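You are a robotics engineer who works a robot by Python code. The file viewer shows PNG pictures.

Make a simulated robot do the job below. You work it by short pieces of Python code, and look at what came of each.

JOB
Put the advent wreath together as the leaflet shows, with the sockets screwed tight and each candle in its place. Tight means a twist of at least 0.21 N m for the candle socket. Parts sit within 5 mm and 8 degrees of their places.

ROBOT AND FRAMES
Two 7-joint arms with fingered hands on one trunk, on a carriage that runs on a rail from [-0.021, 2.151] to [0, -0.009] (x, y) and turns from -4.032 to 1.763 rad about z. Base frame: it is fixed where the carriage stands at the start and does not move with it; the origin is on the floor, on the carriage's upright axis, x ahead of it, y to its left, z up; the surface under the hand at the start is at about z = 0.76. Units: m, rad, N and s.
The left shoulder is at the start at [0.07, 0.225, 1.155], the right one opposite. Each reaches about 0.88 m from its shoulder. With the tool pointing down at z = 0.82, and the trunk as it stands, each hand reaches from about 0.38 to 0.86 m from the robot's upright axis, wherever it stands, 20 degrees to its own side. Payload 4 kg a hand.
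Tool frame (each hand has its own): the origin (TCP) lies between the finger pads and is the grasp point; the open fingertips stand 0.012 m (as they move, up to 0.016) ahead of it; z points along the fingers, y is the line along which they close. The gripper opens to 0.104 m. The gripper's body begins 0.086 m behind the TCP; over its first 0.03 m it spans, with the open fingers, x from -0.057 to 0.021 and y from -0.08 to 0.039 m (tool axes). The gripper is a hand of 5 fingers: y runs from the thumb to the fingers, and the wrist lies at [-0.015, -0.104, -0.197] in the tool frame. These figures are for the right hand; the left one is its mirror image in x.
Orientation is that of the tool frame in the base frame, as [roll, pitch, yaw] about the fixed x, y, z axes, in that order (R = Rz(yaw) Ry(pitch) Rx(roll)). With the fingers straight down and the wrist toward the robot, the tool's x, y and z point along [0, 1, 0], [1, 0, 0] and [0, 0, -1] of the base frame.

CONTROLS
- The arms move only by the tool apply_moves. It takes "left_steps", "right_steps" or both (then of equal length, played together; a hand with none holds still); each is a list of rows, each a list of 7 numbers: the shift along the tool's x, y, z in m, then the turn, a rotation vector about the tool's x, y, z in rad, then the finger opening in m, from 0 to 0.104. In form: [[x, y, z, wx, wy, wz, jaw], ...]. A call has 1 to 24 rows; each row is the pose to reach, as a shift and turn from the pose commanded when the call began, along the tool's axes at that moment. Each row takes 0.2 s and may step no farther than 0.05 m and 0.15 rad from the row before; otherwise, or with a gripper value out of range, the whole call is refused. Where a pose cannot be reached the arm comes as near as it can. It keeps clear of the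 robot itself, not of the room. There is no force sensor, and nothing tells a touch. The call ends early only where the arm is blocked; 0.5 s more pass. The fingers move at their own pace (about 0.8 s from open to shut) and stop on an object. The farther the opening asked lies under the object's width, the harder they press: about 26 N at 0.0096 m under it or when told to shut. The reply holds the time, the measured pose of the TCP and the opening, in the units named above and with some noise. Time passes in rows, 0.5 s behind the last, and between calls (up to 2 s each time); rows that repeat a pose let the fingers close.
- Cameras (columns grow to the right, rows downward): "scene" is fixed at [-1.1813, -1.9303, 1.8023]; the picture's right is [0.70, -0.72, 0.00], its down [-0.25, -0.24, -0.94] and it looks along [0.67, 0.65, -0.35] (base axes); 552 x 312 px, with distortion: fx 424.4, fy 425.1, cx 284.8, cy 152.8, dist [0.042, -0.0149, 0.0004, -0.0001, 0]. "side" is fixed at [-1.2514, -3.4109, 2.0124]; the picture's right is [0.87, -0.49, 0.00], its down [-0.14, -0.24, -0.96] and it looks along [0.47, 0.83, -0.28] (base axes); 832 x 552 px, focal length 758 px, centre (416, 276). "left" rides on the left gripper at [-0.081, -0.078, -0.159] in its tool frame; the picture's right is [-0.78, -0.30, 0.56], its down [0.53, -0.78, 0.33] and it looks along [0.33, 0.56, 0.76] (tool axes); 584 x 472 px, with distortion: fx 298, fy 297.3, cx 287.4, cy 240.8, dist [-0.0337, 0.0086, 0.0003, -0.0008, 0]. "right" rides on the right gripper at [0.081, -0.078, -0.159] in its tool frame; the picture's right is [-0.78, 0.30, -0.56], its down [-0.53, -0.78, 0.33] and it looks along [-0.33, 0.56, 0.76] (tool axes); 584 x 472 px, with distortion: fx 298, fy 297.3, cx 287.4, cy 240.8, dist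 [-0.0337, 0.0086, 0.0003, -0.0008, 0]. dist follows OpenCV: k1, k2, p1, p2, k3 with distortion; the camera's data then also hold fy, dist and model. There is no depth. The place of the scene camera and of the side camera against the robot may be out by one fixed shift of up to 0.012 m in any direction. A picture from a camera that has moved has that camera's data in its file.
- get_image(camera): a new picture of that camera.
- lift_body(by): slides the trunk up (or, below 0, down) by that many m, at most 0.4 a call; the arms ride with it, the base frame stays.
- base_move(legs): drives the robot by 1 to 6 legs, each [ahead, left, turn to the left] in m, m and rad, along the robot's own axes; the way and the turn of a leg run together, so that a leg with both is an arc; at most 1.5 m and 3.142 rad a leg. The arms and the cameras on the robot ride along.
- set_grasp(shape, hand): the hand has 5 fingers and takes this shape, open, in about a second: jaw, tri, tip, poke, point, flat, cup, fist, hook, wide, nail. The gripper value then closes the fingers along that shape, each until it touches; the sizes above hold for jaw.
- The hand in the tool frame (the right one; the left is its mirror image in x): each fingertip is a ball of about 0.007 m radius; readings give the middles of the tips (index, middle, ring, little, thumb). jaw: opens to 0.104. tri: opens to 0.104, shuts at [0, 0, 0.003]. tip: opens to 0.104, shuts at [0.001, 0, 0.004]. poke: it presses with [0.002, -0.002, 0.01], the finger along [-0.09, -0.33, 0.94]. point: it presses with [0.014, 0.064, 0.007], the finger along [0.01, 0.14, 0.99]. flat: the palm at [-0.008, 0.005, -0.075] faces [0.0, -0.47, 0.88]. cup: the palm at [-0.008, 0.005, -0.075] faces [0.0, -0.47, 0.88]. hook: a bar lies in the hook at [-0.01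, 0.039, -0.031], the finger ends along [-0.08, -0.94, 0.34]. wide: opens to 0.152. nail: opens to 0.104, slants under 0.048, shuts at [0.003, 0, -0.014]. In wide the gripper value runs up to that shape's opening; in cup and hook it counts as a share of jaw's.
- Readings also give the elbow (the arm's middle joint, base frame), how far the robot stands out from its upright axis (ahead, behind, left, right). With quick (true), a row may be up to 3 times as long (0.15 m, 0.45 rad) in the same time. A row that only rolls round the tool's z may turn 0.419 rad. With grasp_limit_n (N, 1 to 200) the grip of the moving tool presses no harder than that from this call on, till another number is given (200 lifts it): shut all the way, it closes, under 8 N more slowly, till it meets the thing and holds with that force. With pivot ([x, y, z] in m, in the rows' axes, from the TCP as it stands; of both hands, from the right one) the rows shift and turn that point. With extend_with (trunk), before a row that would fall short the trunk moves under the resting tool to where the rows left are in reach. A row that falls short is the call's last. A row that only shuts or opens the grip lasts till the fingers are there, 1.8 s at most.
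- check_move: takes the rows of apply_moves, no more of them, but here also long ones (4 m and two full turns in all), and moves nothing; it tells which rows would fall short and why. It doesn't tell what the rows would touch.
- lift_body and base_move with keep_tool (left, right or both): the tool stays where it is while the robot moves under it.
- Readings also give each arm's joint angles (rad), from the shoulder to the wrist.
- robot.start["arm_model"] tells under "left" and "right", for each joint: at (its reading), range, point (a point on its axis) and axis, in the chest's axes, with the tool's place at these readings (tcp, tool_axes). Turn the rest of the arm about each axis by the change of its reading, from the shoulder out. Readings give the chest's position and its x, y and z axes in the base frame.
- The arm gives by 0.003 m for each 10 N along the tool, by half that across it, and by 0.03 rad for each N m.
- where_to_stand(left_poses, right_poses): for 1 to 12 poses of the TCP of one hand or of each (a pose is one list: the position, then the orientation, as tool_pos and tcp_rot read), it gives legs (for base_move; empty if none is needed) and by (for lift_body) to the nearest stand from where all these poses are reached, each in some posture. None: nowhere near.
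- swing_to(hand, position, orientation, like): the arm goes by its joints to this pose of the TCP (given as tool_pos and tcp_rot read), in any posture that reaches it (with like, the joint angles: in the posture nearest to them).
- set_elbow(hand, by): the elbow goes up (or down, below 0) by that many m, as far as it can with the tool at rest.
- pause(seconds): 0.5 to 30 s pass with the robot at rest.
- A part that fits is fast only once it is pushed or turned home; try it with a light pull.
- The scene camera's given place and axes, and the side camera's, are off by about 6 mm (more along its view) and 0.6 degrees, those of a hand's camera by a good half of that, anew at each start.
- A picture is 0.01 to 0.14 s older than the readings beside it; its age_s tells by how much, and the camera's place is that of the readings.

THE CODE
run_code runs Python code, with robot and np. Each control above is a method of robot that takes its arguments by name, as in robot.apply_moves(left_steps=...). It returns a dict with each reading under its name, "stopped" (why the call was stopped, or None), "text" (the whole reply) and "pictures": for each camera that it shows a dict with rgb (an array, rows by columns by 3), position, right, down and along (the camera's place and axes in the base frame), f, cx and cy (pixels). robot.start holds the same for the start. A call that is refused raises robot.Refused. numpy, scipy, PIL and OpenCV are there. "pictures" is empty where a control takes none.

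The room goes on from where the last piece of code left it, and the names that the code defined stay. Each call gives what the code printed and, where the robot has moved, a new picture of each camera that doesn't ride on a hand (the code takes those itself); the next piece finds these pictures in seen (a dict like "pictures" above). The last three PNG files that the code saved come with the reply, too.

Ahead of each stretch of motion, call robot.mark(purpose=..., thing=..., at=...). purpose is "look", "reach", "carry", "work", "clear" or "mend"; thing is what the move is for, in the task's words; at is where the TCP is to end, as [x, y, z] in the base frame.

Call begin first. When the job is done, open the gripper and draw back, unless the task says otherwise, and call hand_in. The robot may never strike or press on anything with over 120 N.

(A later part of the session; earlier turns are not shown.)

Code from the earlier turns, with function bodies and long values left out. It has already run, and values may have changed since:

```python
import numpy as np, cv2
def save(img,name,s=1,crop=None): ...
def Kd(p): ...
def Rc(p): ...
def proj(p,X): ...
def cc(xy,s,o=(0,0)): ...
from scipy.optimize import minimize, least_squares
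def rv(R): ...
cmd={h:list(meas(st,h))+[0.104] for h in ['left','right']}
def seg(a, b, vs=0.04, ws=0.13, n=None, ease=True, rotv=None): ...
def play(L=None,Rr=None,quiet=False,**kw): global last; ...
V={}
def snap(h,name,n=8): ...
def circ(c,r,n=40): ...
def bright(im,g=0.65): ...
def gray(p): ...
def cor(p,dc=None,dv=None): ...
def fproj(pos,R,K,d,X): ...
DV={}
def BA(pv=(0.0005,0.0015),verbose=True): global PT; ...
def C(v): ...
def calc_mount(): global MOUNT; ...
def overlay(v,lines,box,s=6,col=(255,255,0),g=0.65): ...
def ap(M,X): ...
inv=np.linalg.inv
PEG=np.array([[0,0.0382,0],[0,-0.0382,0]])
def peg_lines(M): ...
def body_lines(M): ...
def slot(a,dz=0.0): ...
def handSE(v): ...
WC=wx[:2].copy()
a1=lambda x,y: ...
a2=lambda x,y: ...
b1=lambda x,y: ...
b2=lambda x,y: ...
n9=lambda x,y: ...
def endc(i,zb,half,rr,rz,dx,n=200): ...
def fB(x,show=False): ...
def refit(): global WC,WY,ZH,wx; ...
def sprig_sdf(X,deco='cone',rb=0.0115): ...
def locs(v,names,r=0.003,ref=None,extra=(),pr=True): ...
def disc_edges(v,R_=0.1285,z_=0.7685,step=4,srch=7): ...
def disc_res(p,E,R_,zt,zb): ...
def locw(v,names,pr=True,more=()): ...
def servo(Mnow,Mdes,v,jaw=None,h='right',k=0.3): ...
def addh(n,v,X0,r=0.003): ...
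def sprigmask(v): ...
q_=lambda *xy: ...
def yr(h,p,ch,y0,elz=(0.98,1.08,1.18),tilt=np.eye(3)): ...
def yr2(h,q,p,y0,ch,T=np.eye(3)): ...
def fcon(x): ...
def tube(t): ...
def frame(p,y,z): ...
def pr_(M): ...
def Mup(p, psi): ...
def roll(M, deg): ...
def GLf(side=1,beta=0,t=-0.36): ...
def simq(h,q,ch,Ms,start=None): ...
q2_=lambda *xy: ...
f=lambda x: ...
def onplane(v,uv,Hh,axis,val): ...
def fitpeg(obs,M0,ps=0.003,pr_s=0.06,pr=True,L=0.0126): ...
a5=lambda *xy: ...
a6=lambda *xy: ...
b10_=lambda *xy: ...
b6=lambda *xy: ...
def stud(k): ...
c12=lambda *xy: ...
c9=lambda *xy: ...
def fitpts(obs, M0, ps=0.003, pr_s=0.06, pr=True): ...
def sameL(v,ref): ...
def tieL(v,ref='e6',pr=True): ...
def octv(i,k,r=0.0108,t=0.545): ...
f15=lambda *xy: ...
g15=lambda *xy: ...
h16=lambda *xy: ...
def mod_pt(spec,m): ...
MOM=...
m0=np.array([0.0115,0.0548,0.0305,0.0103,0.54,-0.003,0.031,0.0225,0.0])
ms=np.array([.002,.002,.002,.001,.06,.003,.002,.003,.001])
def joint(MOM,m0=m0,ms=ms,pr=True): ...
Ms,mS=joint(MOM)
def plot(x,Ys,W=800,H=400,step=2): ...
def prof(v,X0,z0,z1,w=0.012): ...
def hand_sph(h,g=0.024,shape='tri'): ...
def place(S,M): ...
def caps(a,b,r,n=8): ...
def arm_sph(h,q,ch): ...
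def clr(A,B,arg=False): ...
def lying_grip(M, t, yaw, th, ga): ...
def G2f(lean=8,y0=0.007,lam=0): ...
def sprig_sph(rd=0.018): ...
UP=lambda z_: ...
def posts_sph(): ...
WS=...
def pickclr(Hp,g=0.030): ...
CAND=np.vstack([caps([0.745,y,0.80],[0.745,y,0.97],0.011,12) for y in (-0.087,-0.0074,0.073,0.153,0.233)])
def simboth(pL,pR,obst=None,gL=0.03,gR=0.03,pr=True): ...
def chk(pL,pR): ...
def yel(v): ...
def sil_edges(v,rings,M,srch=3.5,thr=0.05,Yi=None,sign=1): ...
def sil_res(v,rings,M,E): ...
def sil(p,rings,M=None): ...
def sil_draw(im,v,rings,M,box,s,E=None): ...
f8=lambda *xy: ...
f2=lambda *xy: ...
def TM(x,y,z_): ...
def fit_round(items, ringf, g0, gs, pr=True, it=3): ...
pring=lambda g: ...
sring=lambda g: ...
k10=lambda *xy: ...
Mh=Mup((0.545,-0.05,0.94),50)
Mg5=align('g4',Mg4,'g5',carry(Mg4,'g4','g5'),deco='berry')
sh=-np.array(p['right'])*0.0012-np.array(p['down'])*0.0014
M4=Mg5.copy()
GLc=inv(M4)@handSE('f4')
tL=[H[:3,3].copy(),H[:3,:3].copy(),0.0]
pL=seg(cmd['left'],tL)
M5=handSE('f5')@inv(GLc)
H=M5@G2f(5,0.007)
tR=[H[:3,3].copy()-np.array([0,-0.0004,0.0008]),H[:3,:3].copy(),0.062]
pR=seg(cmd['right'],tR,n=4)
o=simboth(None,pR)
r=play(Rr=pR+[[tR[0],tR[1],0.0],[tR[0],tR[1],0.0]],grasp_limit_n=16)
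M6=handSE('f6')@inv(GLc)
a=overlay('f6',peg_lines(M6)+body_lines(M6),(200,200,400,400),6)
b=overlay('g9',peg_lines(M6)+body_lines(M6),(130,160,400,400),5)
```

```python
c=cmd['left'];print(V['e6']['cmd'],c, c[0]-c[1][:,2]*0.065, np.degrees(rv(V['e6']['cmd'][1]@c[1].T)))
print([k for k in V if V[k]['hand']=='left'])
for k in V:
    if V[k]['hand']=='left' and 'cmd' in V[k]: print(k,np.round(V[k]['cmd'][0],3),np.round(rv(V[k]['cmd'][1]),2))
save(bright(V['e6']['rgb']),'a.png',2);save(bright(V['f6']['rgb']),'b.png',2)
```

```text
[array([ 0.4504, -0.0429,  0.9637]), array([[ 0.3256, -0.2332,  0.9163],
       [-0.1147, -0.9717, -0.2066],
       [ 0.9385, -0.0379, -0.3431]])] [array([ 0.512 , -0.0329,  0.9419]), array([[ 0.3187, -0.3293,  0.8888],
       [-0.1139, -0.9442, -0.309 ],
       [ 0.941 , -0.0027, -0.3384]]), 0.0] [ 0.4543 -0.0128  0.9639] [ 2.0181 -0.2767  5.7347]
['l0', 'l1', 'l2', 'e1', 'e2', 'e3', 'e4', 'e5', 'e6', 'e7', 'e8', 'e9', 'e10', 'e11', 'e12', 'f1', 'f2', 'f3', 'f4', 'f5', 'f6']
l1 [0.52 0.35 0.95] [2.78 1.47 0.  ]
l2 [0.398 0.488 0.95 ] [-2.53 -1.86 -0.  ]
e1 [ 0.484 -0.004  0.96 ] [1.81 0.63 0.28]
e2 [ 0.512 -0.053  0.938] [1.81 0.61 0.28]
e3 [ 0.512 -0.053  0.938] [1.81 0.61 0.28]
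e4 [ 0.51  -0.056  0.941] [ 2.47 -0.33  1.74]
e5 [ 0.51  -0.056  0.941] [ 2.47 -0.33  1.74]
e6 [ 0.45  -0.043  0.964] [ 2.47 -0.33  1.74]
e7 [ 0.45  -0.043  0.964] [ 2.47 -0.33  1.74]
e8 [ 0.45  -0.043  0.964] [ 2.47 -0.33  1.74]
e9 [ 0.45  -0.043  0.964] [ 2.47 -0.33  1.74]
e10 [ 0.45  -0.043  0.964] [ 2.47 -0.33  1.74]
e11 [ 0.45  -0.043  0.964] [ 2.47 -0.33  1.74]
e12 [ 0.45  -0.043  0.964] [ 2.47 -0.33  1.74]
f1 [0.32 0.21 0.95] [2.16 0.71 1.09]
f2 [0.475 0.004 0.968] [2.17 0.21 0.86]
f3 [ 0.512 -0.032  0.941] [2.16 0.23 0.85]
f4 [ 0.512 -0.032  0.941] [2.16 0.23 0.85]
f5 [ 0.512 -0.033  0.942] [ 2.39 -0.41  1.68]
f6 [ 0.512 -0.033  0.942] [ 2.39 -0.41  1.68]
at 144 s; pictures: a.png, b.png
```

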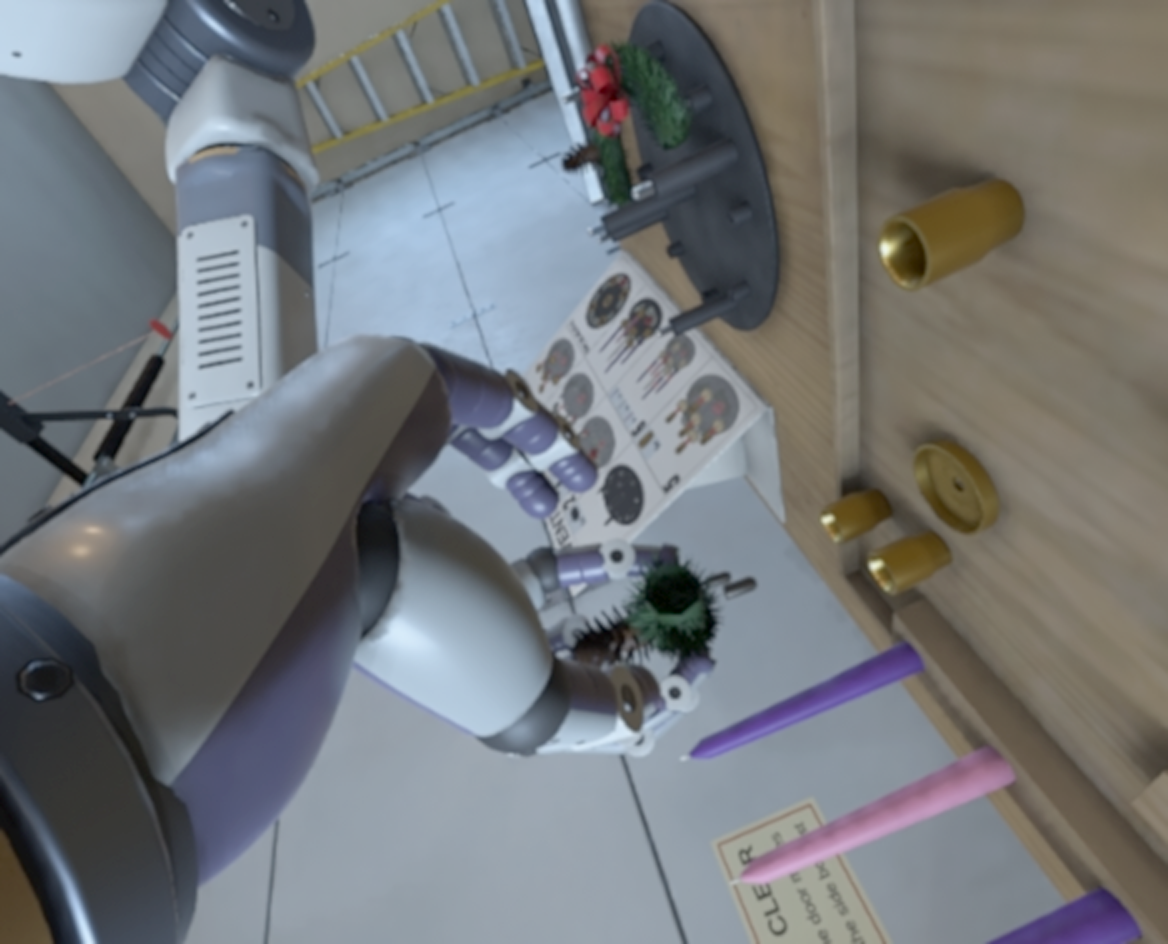

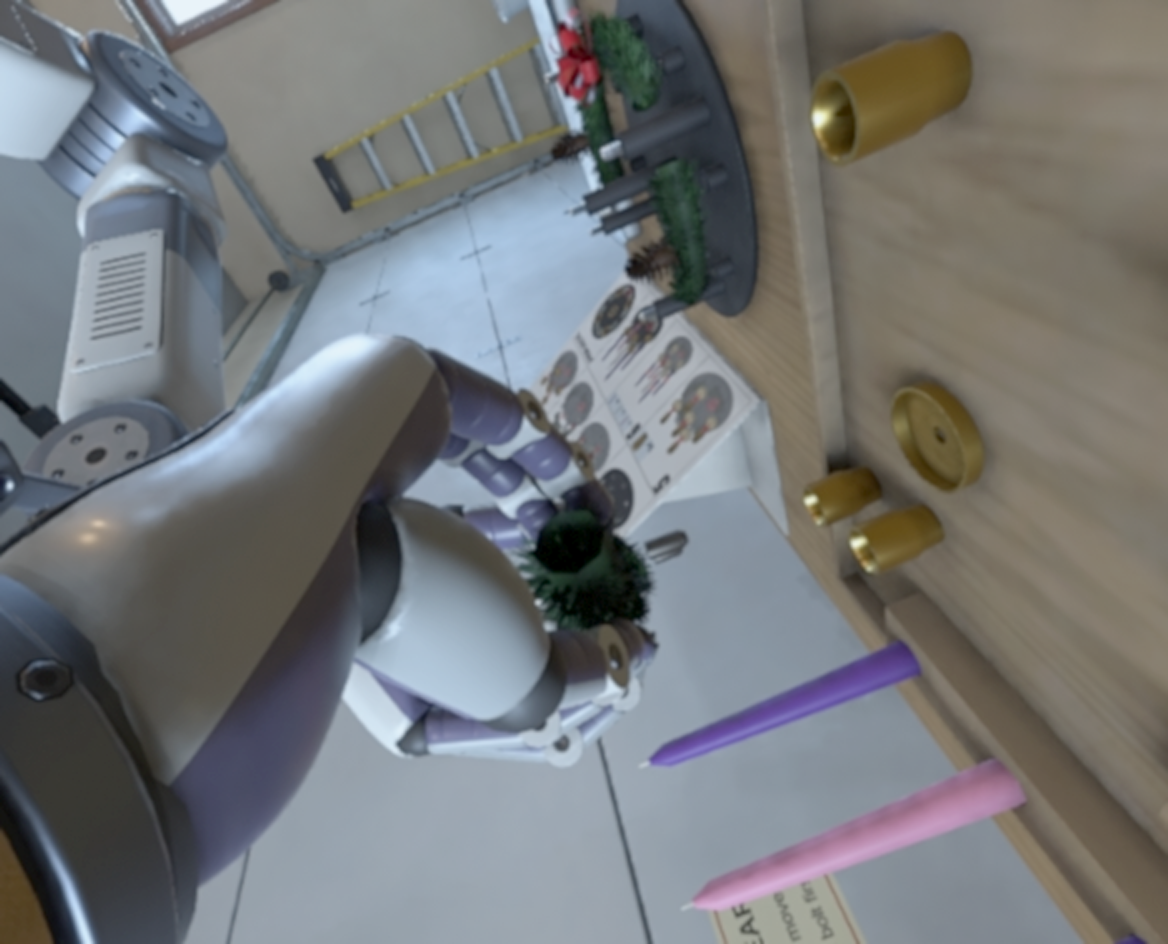

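```python
def camAt(h,p,R):
    t,M=MOUNT[h];q=dict(V['f6' if h=='left' else 'g9']);q['position']=p+R@t;Rr=M@R.T;q['right'],q['down'],q['along']=Rr;return q
def vis(cam,X,S):
    o=np.array(cam['position']);d=X-o;L=np.linalg.norm(d);d/=L;t=np.clip((S[:,:3]-o)@d,0,L-0.004);return (np.linalg.norm(o+t[:,None]*d-S[:,:3],axis=1)-S[:,3]).min()
c=cmd['left']
for nm,p,R in (('back',c[0]-c[1][:,2]*0.065,c[1]),('e6',*V['e6']['cmd'])):
    cam=camAt('left',p,R);print(nm,np.round(cam['position'],3))
    for b in ('B1','B2'):
        print(b,PT[b].round(4),[ (dz,proj(cam,PT[b]+[0,0,dz])[0].round(0).tolist(),round(vis(cam,PT[b]+[0,0,dz],WS),4)) for dz in (0,0.008,0.02)])
for k in ('C','NL','FL','FR','NR'): print(k,stud(k).round(4))
H=slot(0,0.008)@G2f(5,0.007);cam=camAt('right',H[:3,3],H[:3,:3]);print(cam['position'])
for b in ('B1','B2'): print(b,proj(cam,PT[b]).round(0),vis(cam,PT[b],WS),vis(cam,PT[b],place(sprig_sph(),slot(0,0.008))[:12]),vis(cam,PT[b],place(hand_sph('right')[:-7],H)))
```

```text
back [0.321 0.119 0.944]
B1 [ 0.5924 -0.4859  0.781 ] [(0, [346.0, 142.0], np.float64(0.0063)), (0.008, [342.0, 144.0], np.float64(0.0061)), (0.02, [337.0, 146.0], np.float64(0.0088))]
B2 [ 0.6142 -0.413   0.7809] [(0, [361.0, 163.0], np.float64(-0.013)), (0.008, [358.0, 165.0], np.float64(-0.007)), (0.02, [352.0, 167.0], np.float64(0.0002))]
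e6 [0.304 0.075 0.948]
B1 [ 0.5924 -0.4859  0.781 ] [(0, [336.0, 128.0], np.float64(0.0143)), (0.008, [332.0, 130.0], np.float64(0.0151)), (0.02, [327.0, 132.0], np.float64(0.0177))]
B2 [ 0.6142 -0.413   0.7809] [(0, [353.0, 152.0], np.float64(-0.0092)), (0.008, [349.0, 153.0], np.float64(-0.0041)), (0.02, [344.0, 156.0], np.float64(0.0002))]
C [ 0.5126 -0.4224  0.863 ]
NL [ 0.4641 -0.3326  0.841 ]
FL [ 0.6024 -0.3739  0.841 ]
FR [ 0.5611 -0.5122  0.841 ]
NR [ 0.4228 -0.4709  0.841 ]
[ 0.5413 -0.3564  0.9718]
B1 [[281. 334.]] 0.03322683727462892 0.0024243460391773497 -0.007591020465769098
B2 [[192. 286.]] 0.017683676304898654 -0.005242108906586064 0.0418574574088613
at 144 s; pictures: none, as the robot has not moved
```

```python
c=cmd['left'];a0=[c[0].copy(),c[1].copy(),0.05];b0=[c[0]-c[1][:,2]*0.065,c[1].copy(),0.056]
pL=[a0]+seg(a0,b0,n=3)
o=simboth(pL,None);print(o[:,0].round(3));chk(pL,None)
robot.mark(purpose='clear',thing='berry sprig (right hand holds it now)',at=b0[0].round(3).tolist())
r=play(L=pL)
print(r['right_finger_gap'],r['right_fingertips'])
snap('left','f7',12);snap('right','g10',12)
a=overlay('f7',peg_lines(M6)+body_lines(M6),(290,260,410,350),10);b=overlay('g10',peg_lines(M6)+body_lines(M6),(150,210,350,360),7)
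save(a,'a.png');save(b,'b.png');save(bright(V['f7']['rgb']),'c.png',2)
```

```text
rows 4 arm-arm 0.005 (row 0) obst L 1.000 R 1.000 (row 0) ik err [0. 0.] marg [0.48 0.43] 
 qL [ 0.91  0.48 -1.52  2.03  0.33 -0.37 -0.73] qR [ 0.86  1.14 -1.1   2.09  0.98 -0.85  0.4 ] elbows [0.19 0.44 1.05] [ 0.34 -0.45  1.14]
[0.005 0.022 0.045 0.061]
left pos [ 0.4582 -0.0103  0.9604] err mm [ 3.9  2.5 -3.5] rot err [0.004 0.006 0.006] gap 0.0558 q [0.908, 0.473, -1.506, 2.025, 0.351, -0.38, -0.744]
0.0312 [[0.008, 0.0223, 0.004], [-0.0085, 0.0218, 0.0033], [-0.0251, -0.0048, -0.0649], [-0.0373, -0.005, -0.0707], [-0.0012, -0.0248, 0.0033]]
at 146 s; pictures: scene, side, a.png, b.png, c.png
```

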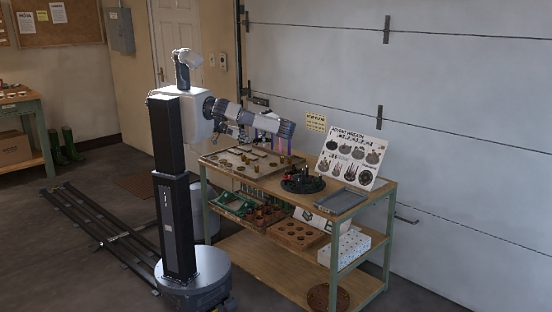

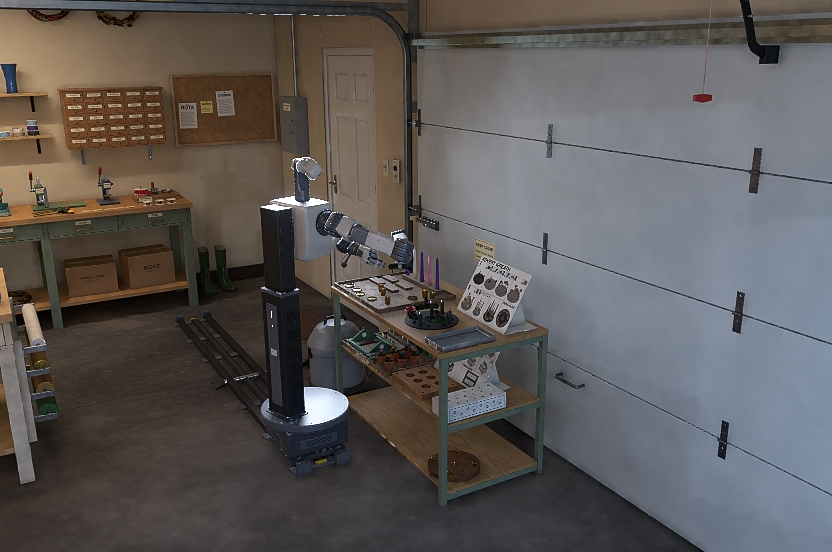

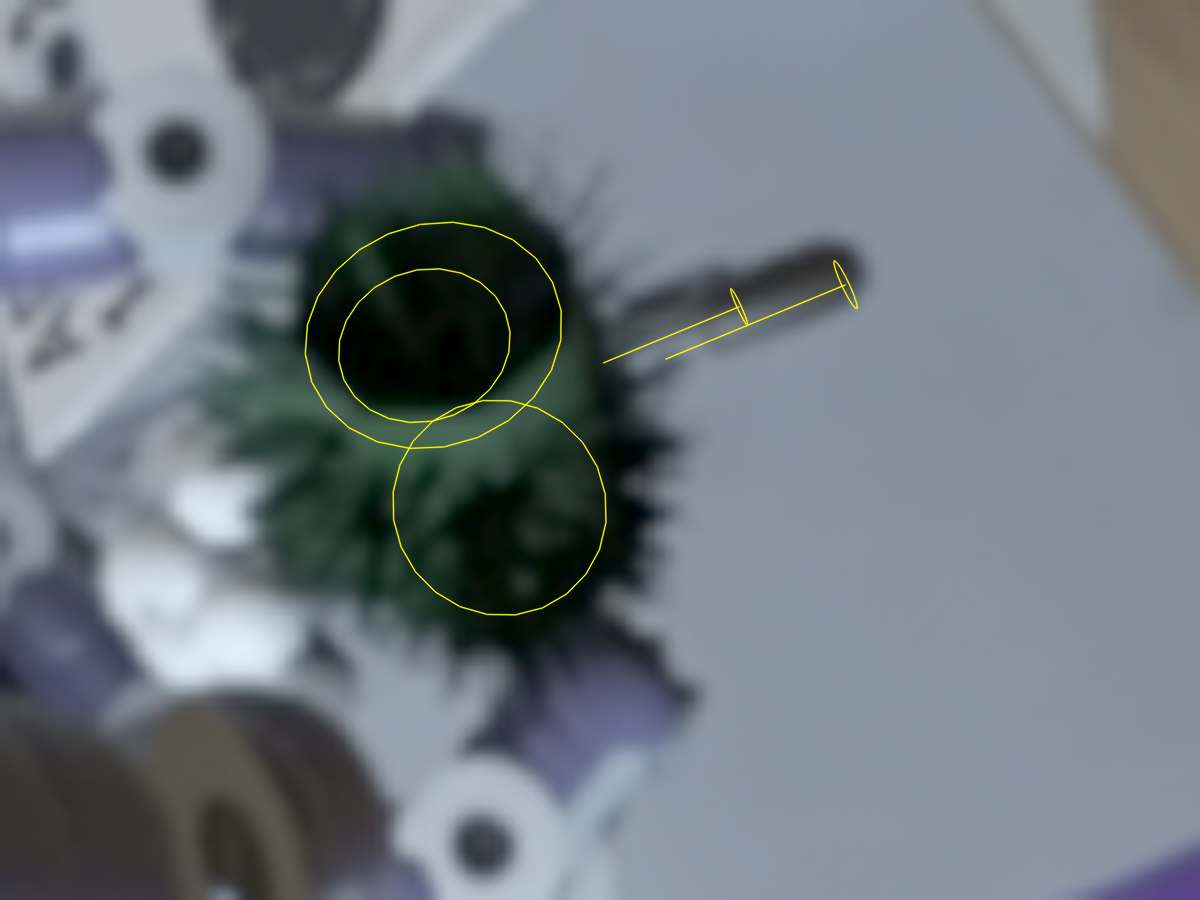

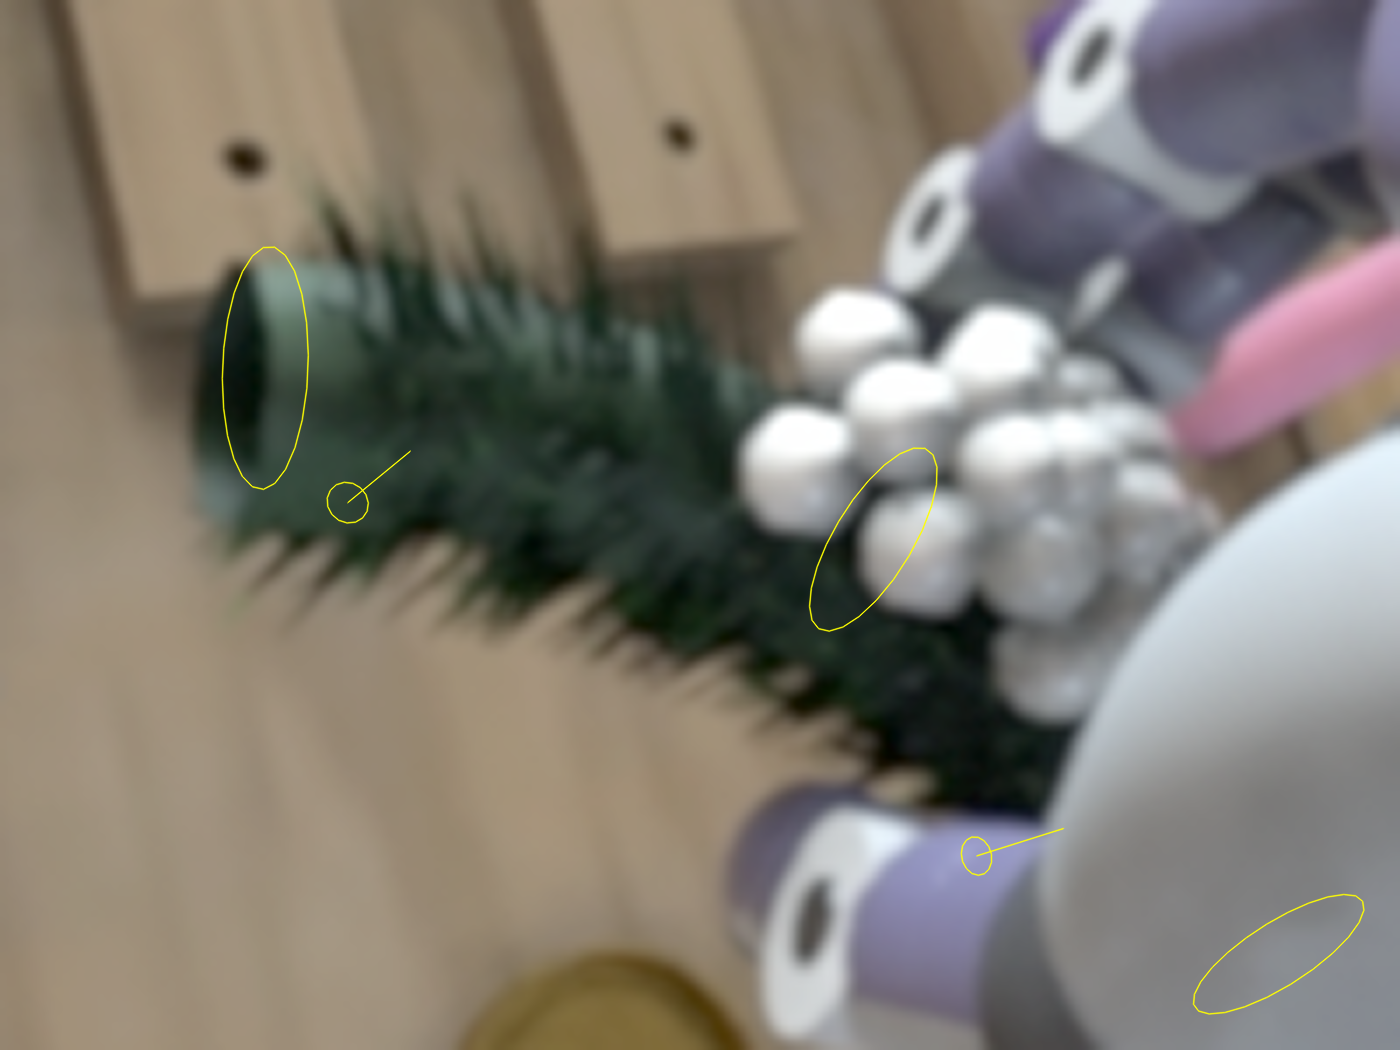

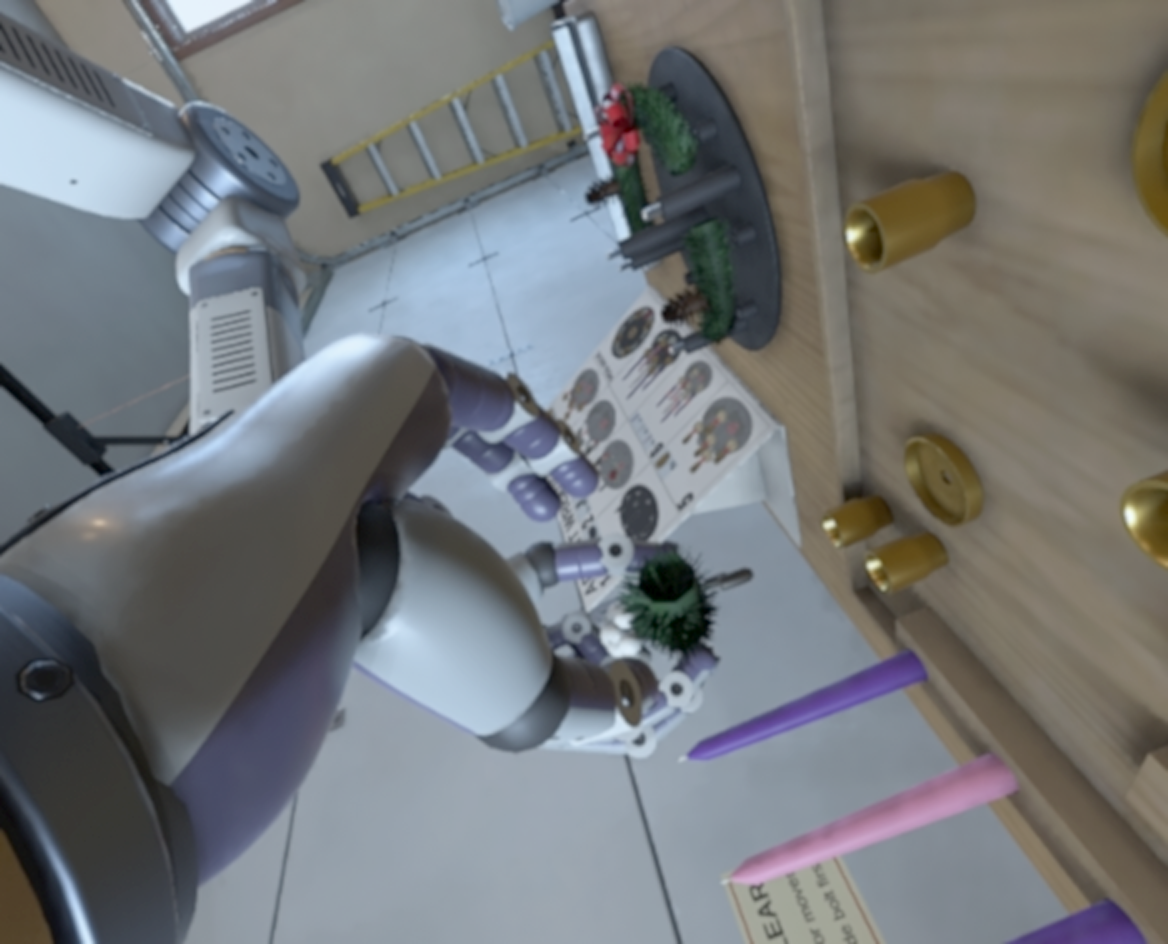

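```python
print({k:(D['obs'],D['grip']) for k,D in list(MOM.items())[-1:]}); print(mS,m0,ms)
print({k:proj(C('g10'),PT[k])[0].round(0).tolist() for k in PT if k[0]=='h'})
def oct_lines(M,i): return [ap(M,[mod_pt(('o',i,k),mS) for k in range(9)])]
print([(k,proj(C('g10'),ap(M6,mod_pt(('o',0,k),mS)))[0].round(1).tolist()) for k in range(8)]);print(PEG)
a=overlay('f7',[[stud(k),stud(k)-[0,0,0.013]] for k in ('C','NL','FL','FR','NR')]+[circ([*WC,0.766],0.1327,80)],(285,15,405,185),8);save(a,'a.png')
save(bright(V['g10']['rgb']),'b.png',2)
```

```text
{'1': ([('c5', (161.0625, 280.5625), ('p', 0, 0), 0.7), ('c5', (142.0625, 284.3125), ('p', 0, 1), 0.7), ('c5', (183.5625, 384.8125), ('p', 1, 0), 0.7), ('c5', (164.3125, 393.3125), ('p', 1, 1), 0.7), ('d1', (145.55, 296.05), ('p', 1, 0), 0.7), ('d1', (155.85, 278.75), ('p', 1, 1), 0.7), ('d1', (242.35, 347.05), ('p', 0, 0), 0.7), ('d1', (247.75, 331.75), ('p', 0, 1), 0.7), ('c5', (109.1875, 263.5625), ('e', 0), 0.8), ('c5', (142.8125, 435.8125), ('e', 1), 0.8), ('d1', (280.45, 317.75), ('e', 0), 1.0), ('d1', (151.75, 236.75), ('e', 1), 1.2)], None)}
[ 0.0101  0.0551  0.031   0.0105  0.5371 -0.0048  0.0282  0.0229 -0.0001] [ 0.0115  0.0548  0.0305  0.0103  0.54   -0.003   0.031   0.0225  0.    ] [0.002 0.002 0.002 0.001 0.06  0.003 0.002 0.003 0.001]
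{'h1': [159.0, 124.0], 'h2': [149.0, 80.0], 'h3': [172.0, 176.0], 'h4': [206.0, 95.0], 'h5': [185.0, 231.0], 'h6': [218.0, 134.0], 'h7': [232.0, 180.0], 'h8': [247.0, 228.0]}
[(0, [343.2, 345.6]), (1, [334.2, 353.5]), (2, [323.9, 358.0]), (3, [318.9, 356.4]), (4, [321.7, 350.3]), (5, [330.1, 343.1]), (6, [339.6, 338.8]), (7, [345.2, 339.6])]
[[ 0.      0.0382  0.    ]
 [ 0.     -0.0382  0.    ]]
at 146 s; pictures: a.png, b.png
```

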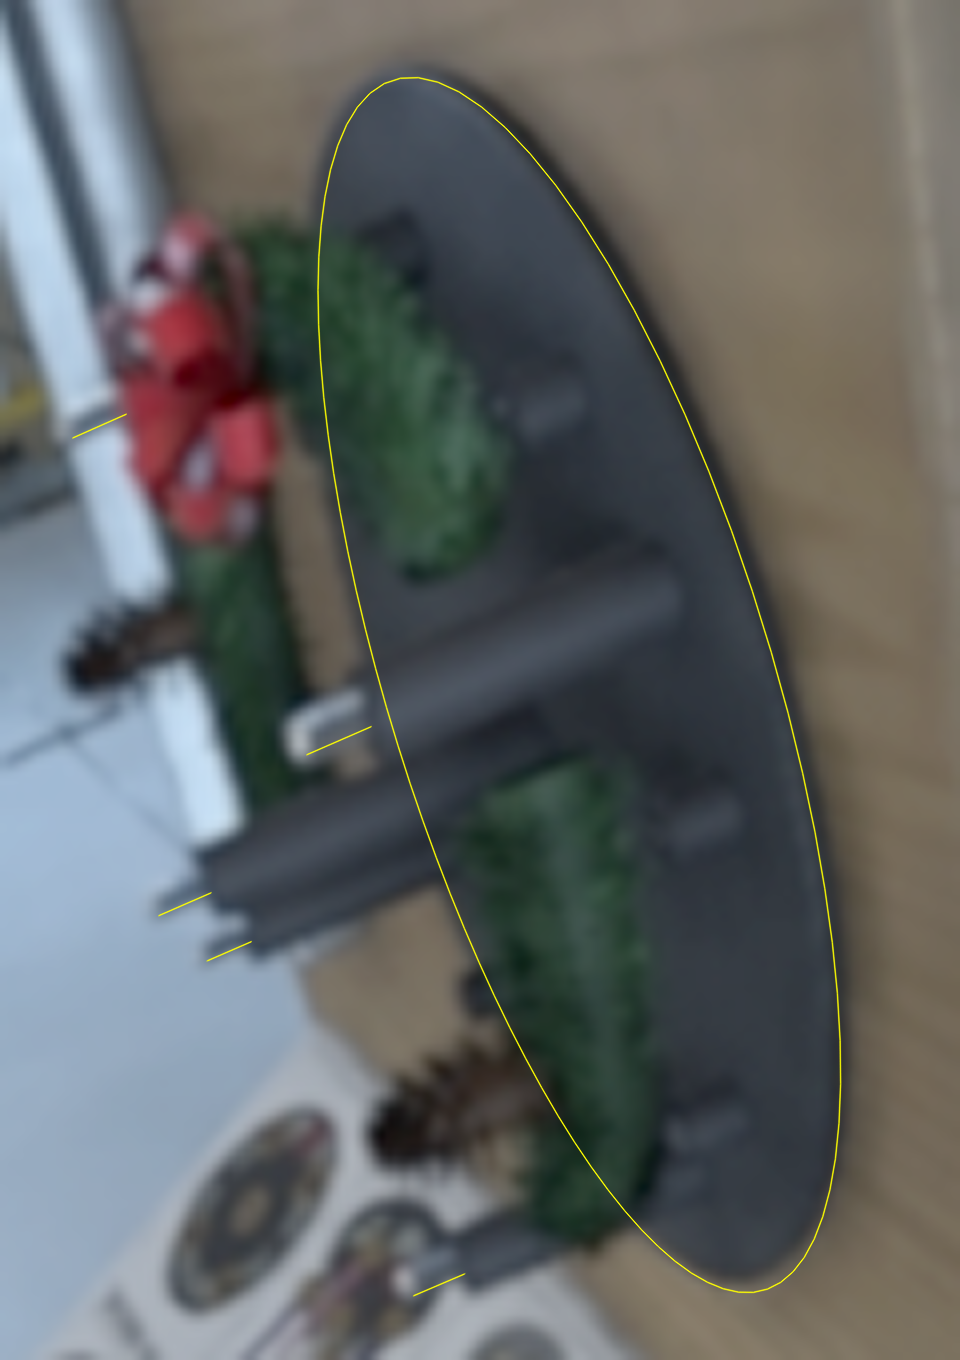

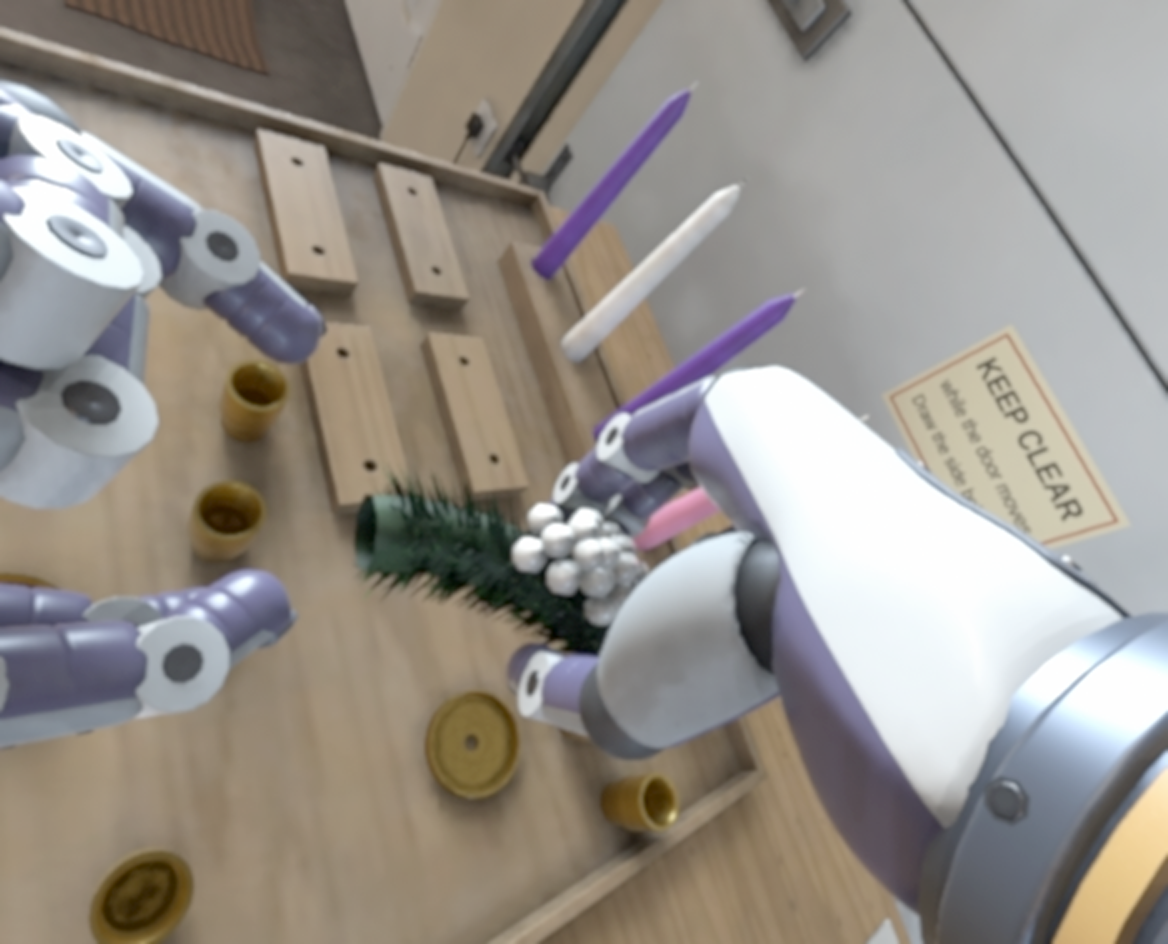

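```python
print([k for k in PT]);print(DV.get('e6'))
locs('g10',['h1','h2','h3','h4','h5','h6','h7','h8'])
c8=lambda x,y:cc((x,y),8,(285,15))
more=[(stud('NL'),c8(297,739)),(stud('C'),c8(160,904)),(stud('FR'),c8(209,950)),(stud('FL'),c8(404,1280))]
locw('f7',[],more=more)
a=overlay('f7',[[stud(k),stud(k)-[0,0,0.013]] for k in ('C','NL','FL','FR','NR')]+[circ([*WC,0.766],0.1327,80)]+[circ(PT[b],0.003) for b in ('B1','B2')],(285,15,405,185),8);save(a,'a.png')
a=overlay('f7',peg_lines(M6)+oct_lines(M6,1),(310,270,390,320),16);b=overlay('g10',oct_lines(M6,1),(165,235,215,300),16)
save(a,'b.png');save(b,'c.png')
```

```text
['F1', 'F2', 'R1', 'B1', 'B2', 'L1', 'L2', 'R2', 'h1', 'h2', 'P5', 'P1', 'w1', 'w2', 'w3', 'w4', 'TL', 'BL', 'TR', 'BR', 'sBL', 'sTL', 'sBR', 'e1', 'e2', 'e3', 'h3', 'tC', 'tFL', 'tNL', 'tNR', 'tFR', 'lf_0', 'lf_1', 'lf_2', 'lf_3', 'lf_4', 'lf_5', 'lf_6', 'lf_7', 'lf_8', 'lf_9', 'lf_10', 'lf_11', 'lf_12', 'lf_13', 'lf_14', 'lf_15', 'lf_16', 'lf_17', 'lf_18', 'lf_19', 'lf_20', 'lf_21', 'lf_22', 'lf_23', 'lf_24', 'lf_25', 'lf_26', 'lf_27', 'lf_28', 'lf_29', 'lf_30', 'lf_31', 'lf_32', 'lf_33', 'lf_34', 'lf_35', 'lf_36', 'lf_37', 'lf_38', 'lf_39', 'lf_40', 'lf_41', 'lf_42', 'lf_43', 'lf_44', 'lf_45', 'lf_46', 'lf_47', 'lf_48', 'lf_49', 'lf_50', 'lf_51', 'lf_52', 'lf_53', 'lf_54', 'lf_55', 'lf_56', 'lf_57', 'lf_58', 'lf_59', 'lf_60', 'lf_61', 'lf_62', 'lf_63', 'lf_64', 'lf_65', 'lf_66', 'lf_67', 'lf_68', 'sg_0', 'sg_1', 'sg_2', 'sg_3', 'sg_4', 'sg_5', 'sg_6', 'sg_7', 'sg_8', 'sg_9', 'sg_10', 'sg_11', 'sg_12', 'sg_13', 'sg_14', 'sg_15', 'sg_16', 'sg_17', 'sg_18', 'sg_19', 'sg_20', 'sg_21', 'sg_22', 'sg_23', 'sg_24', 'sg_25', 'h4', 'h5', 'h6', 'h7', 'h8']
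[ 0.0015  0.0008  0.0025 -0.0018 -0.0012  0.0013]
g10 dv [-0.04 -0.64  0.73  0.52  1.54  0.46] res [[-0.03, 0.14], [0.01, 0.02], [-0.06, 0.45], [0.16, 0.0], [-0.02, -0.44], [0.01, 0.03], [0.05, -0.11], [-0.11, -0.17]]
f7 dv [-2.42  0.63  4.24 -0.49  5.31  5.41] res [0.81, -0.06, -0.96, -0.04, -1.19, 0.07, 0.81, 0.73] edge 39 0.72
at 146 s; pictures: a.png, b.png, c.png
```

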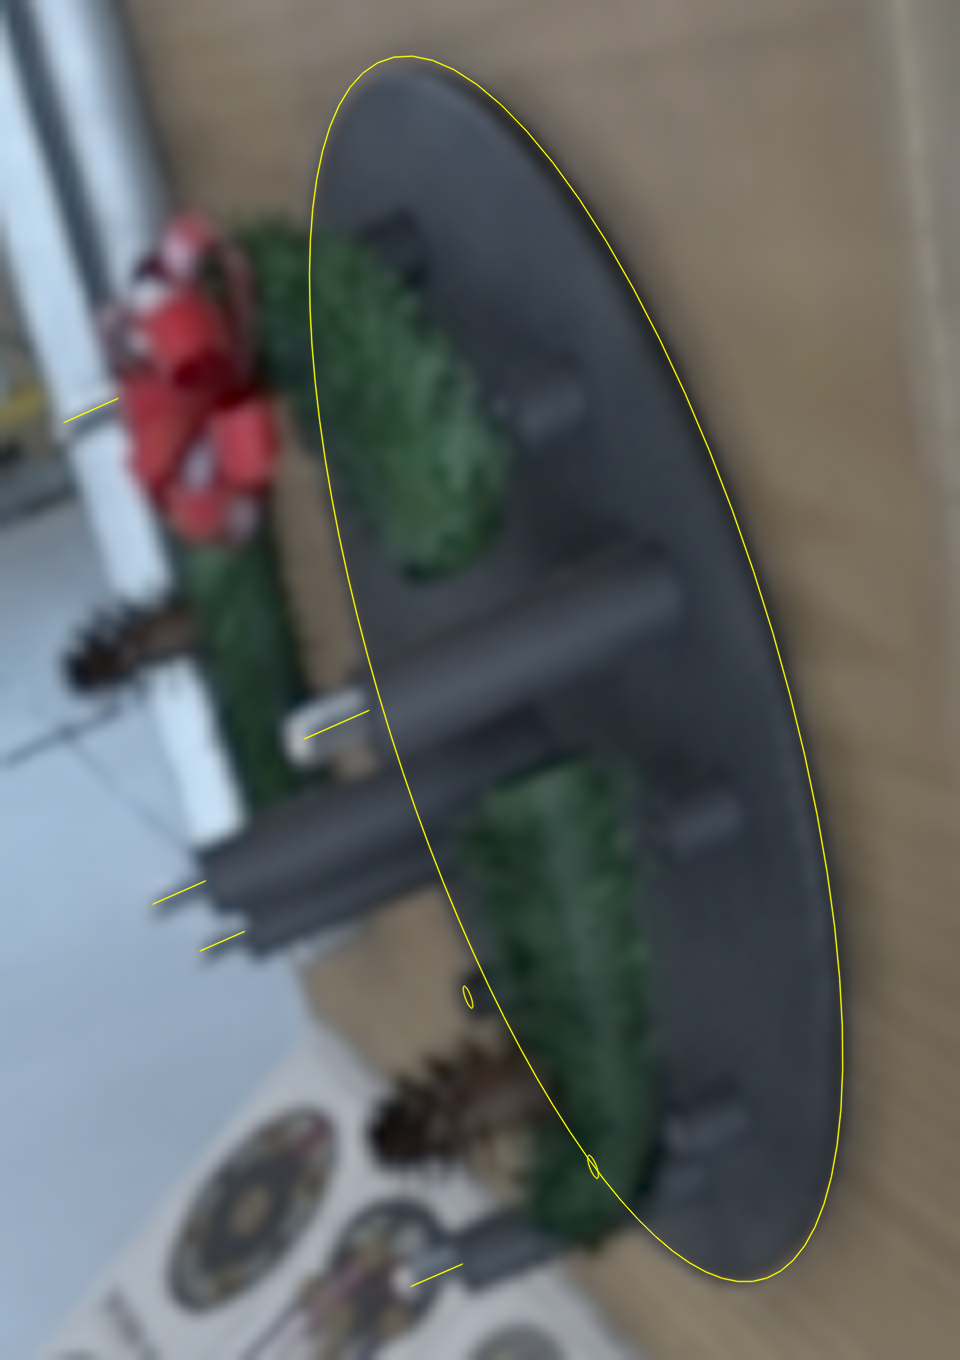

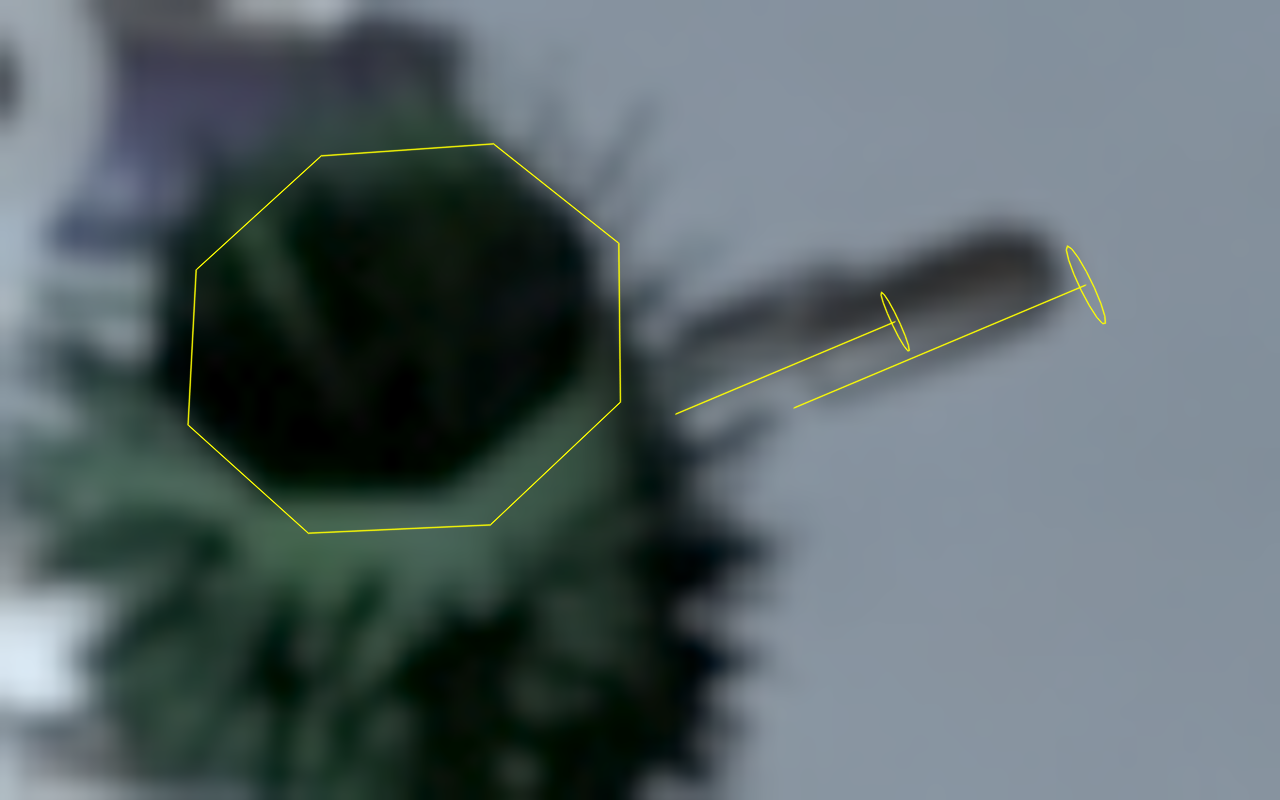

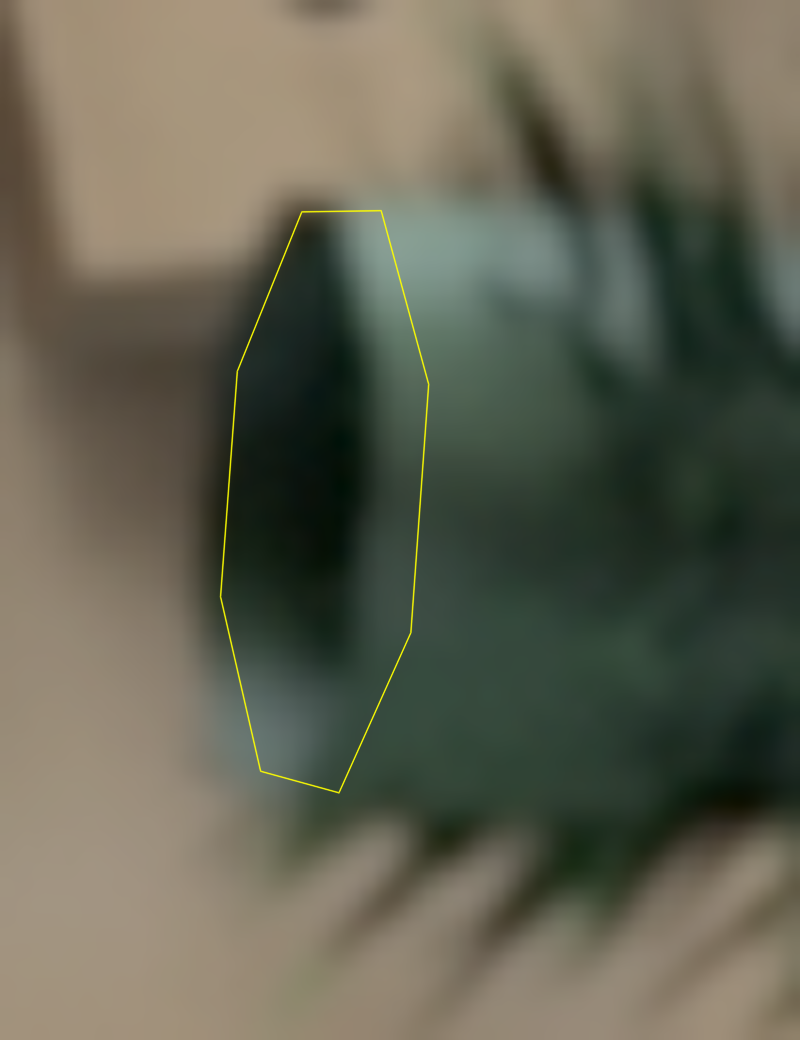

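```python
DV['f7']=DV['e6'].copy()
nm=['w1','w2','w3','w4','TL','BL','TR','BR','sBL','sTL','sBR','e1','e2','e3','P5']
for n in nm: print(n,PT[n].round(4),proj(C('f7'),PT[n])[0].round(1),proj(C('e6'),PT[n])[0].round(1))
# track e6 -> f7 on static features using plane/depth guesses
A=gray(V['e6']).astype(np.uint8);B=gray(V['f7']).astype(np.uint8)
names=[k for k in PT if k.startswith(('lf_','sg_'))]+['w1','w2','P5','TL','BL','tC','tNL']
pts=[];uvs=[];nn=[]
for n in names:
    ua=proj(C('e6'),PT[n])[0];g_=proj(C('f7'),PT[n])[0]
    if not(10<g_[0]<574 and 10<g_[1]<462 and 10<ua[0]<574 and 10<ua[1]<462): continue
    o,s,e=cv2.calcOpticalFlowPyrLK(A,B,np.float32([[ua]]),np.float32([[g_]]),winSize=(11,11),maxLevel=0,flags=cv2.OPTFLOW_USE_INITIAL_FLOW)
    if s[0,0] and np.linalg.norm(o[0,0]-g_)<3 and e[0,0]<8 and A[int(ua[1])-5:int(ua[1])+6,int(ua[0])-5:int(ua[0])+6].std()>10: pts.append(PT[n]);uvs.append(o[0,0]);nn.append(n);print(n,ua.round(0),(o[0,0]-g_).round(2),round(float(e[0,0]),1))
```

```text
w1 [ 0.7458 -0.087   0.9747] [338.9 380. ] [339.9 379.3]
w2 [ 0.7454 -0.0074  0.9746] [360.6 440.9] [364.8 440.5]
w3 [0.7444 0.0729 0.9746] [391.1 527.3] [398.7 524.2]
w4 [0.7429 0.1533 0.9749] [439.  664.7] [449.1 650.3]
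TL [ 0.8604 -0.3442  1.0242] [294.  305.4] [286.8 297.4]
BL [ 0.7109 -0.3408  0.7623] [391.2 212.5] [384.8 203.2]
TR [ 0.8486 -0.7645  1.0241] [266.4 211.9] [252.2 198.2]
BR [ 0.6979 -0.7597  0.7682] [324. 142.] [310.7 124.5]
sBL [1.0922 0.0793 0.872 ] [473.6 534.5] [462.4 504.2]
sTL [1.0939 0.0803 0.9974] [405.1 560.1] [400.4 531.3]
sBR [ 1.0952 -0.1181  0.8722] [413.4 416.4] [404.8 398. ]
e1 [0.539  0.1953 0.7822] [4909.8 2923.8] [4278.  2720.5]
e2 [0.5819 0.1966 0.7844] [1948.9 1373. ] [1730.7 1257.7]
e3 [0.5394 0.162  0.7794] [1398.7  802.3] [1452.7  882.6]
P5 [ 0.5874 -0.0999  0.772 ] [472.3 238.7] [477.3 242.6]
lf_0 [318. 215.] [-0.52 -0.03] 5.9
lf_8 [302. 246.] [-0.43  0.41] 3.9
lf_12 [280. 200.] [-0.41 -0.39] 5.3
lf_13 [305. 236.] [-0.57  0.4 ] 3.0
lf_14 [342. 216.] [-0.15 -0.04] 3.5
lf_15 [352. 219.] [-0.53 -0.03] 2.4
lf_17 [273. 191.] [-0.26  0.14] 5.0
lf_18 [335. 209.] [-0.43  0.18] 3.8
lf_20 [278. 190.] [-0.72  0.2 ] 4.9
lf_21 [325. 216.] [-0.43  0.28] 3.2
lf_23 [310. 239.] [-0.1   0.52] 2.4
lf_24 [269. 182.] [-0.31  0.33] 3.9
lf_26 [360. 213.] [-0.67  0.03] 1.4
lf_27 [348. 217.] [-0.54 -0.11] 3.2
lf_32 [340. 224.] [-0.42  0.05] 4.3
lf_35 [328. 222.] [-0.33  0.37] 2.7
lf_36 [273. 188.] [-0.15 -0.09] 4.5
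lf_41 [320. 221.] [-0.43  0.17] 3.1
lf_42 [342. 204.] [-0.52  0.41] 3.3
lf_43 [288. 208.] [-1.38  0.7 ] 7.5
lf_45 [318. 209.] [-0.65 -0.28] 4.9
lf_46 [347. 208.] [-0.32  0.26] 1.8
lf_48 [352. 196.] [-0.46  0.33] 2.2
lf_49 [314. 205.] [-0.43 -0.35] 3.5
lf_50 [293. 217.] [-1.06  1.54] 5.4
lf_51 [338. 173.] [0.03 0.48] 3.3
lf_53 [344. 194.] [-0.53  0.4 ] 2.1
lf_54 [346. 177.] [-0.6  -0.03] 1.4
lf_57 [296. 205.] [ 0.03 -0.24] 2.9
lf_60 [324. 227.] [-0.37  0.4 ] 2.4
lf_63 [304. 253.] [-0.42 -0.06] 4.2
lf_65 [334. 243.] [-0.35  0.08] 5.0
lf_66 [303. 227.] [-0.29 -0.28] 3.6
sg_16 [372. 427.] [-0.48 -0.16] 7.5
w2 [365. 441.] [ 1.23 -1.56] 7.3
BL [385. 203.] [-0.48 -0.04] 3.0
tNL [317.  97.] [-0.27  0.93] 7.6
at 146 s; pictures: none, as the robot has not moved
```

```python
def relocate(v,base,pts,uvs,sg,pv=(0.0007,0.002)):
    pts=np.array(pts);uvs=np.array(uvs,float);sg=np.array(sg)
    def f(d):
        p=cor(V[v],dv=base+d);return np.r_[((fproj(p['position'],Rc(p),*Kd(p),pts)-uvs)/sg[:,None]).ravel(),d/np.array([pv[0]]*3+[pv[1]]*3)]
    o=least_squares(f,np.zeros(6),x_scale=1e-3,loss='soft_l1',f_scale=1.5);DV[v]=base+o.x
    return o.x,(o.fun[:-6].reshape(-1,2)*sg[:,None])
# differential residuals: features were tracked from e6, so they carry e6's own pose
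d,res=relocate('f7',DV['e6'],pts+[m[0] for m in more],uvs+[m[1] for m in more],[1.0]*len(pts)+[0.6]*4);print(np.round(d*1e3,2),res[-4:].round(2))
b16=lambda x,y:cc((x,y),16,(310,270));g16=lambda x,y:cc((x,y),16,(165,235))
for v,i in (('f7',1),('g10',1)): print(v,[(k,((proj(C(v),ap(M6,mod_pt(('o',i,k),mS)))[0]-((310,270) if v=='f7' else (165,235))+.5)*16).round(0).tolist()) for k in range(8)])
a=overlay('f7',[],(310,270,390,320),16,g=0.45);b=overlay('g10',[],(165,235,215,300),16,g=0.45)
save(a,'b.png');save(b,'c.png')
```

```text
[-0.13  0.12 -0.33  0.38  1.18  0.07] [[ 0.21  0.09]
 [-1.08 -0.05]
 [-1.01  0.01]
 [ 0.48  0.67]]
f7 [(0, [121.0, 409.0]), (1, [131.0, 255.0]), (2, [257.0, 143.0]), (3, [427.0, 132.0]), (4, [549.0, 231.0]), (5, [547.0, 388.0]), (6, [417.0, 509.0]), (7, [237.0, 516.0])]
g10 [(0, [429.0, 384.0]), (1, [411.0, 633.0]), (2, [339.0, 793.0]), (3, [261.0, 771.0]), (4, [221.0, 597.0]), (5, [237.0, 371.0]), (6, [302.0, 212.0]), (7, [381.0, 211.0])]
at 146 s; pictures: b.png, c.png
```

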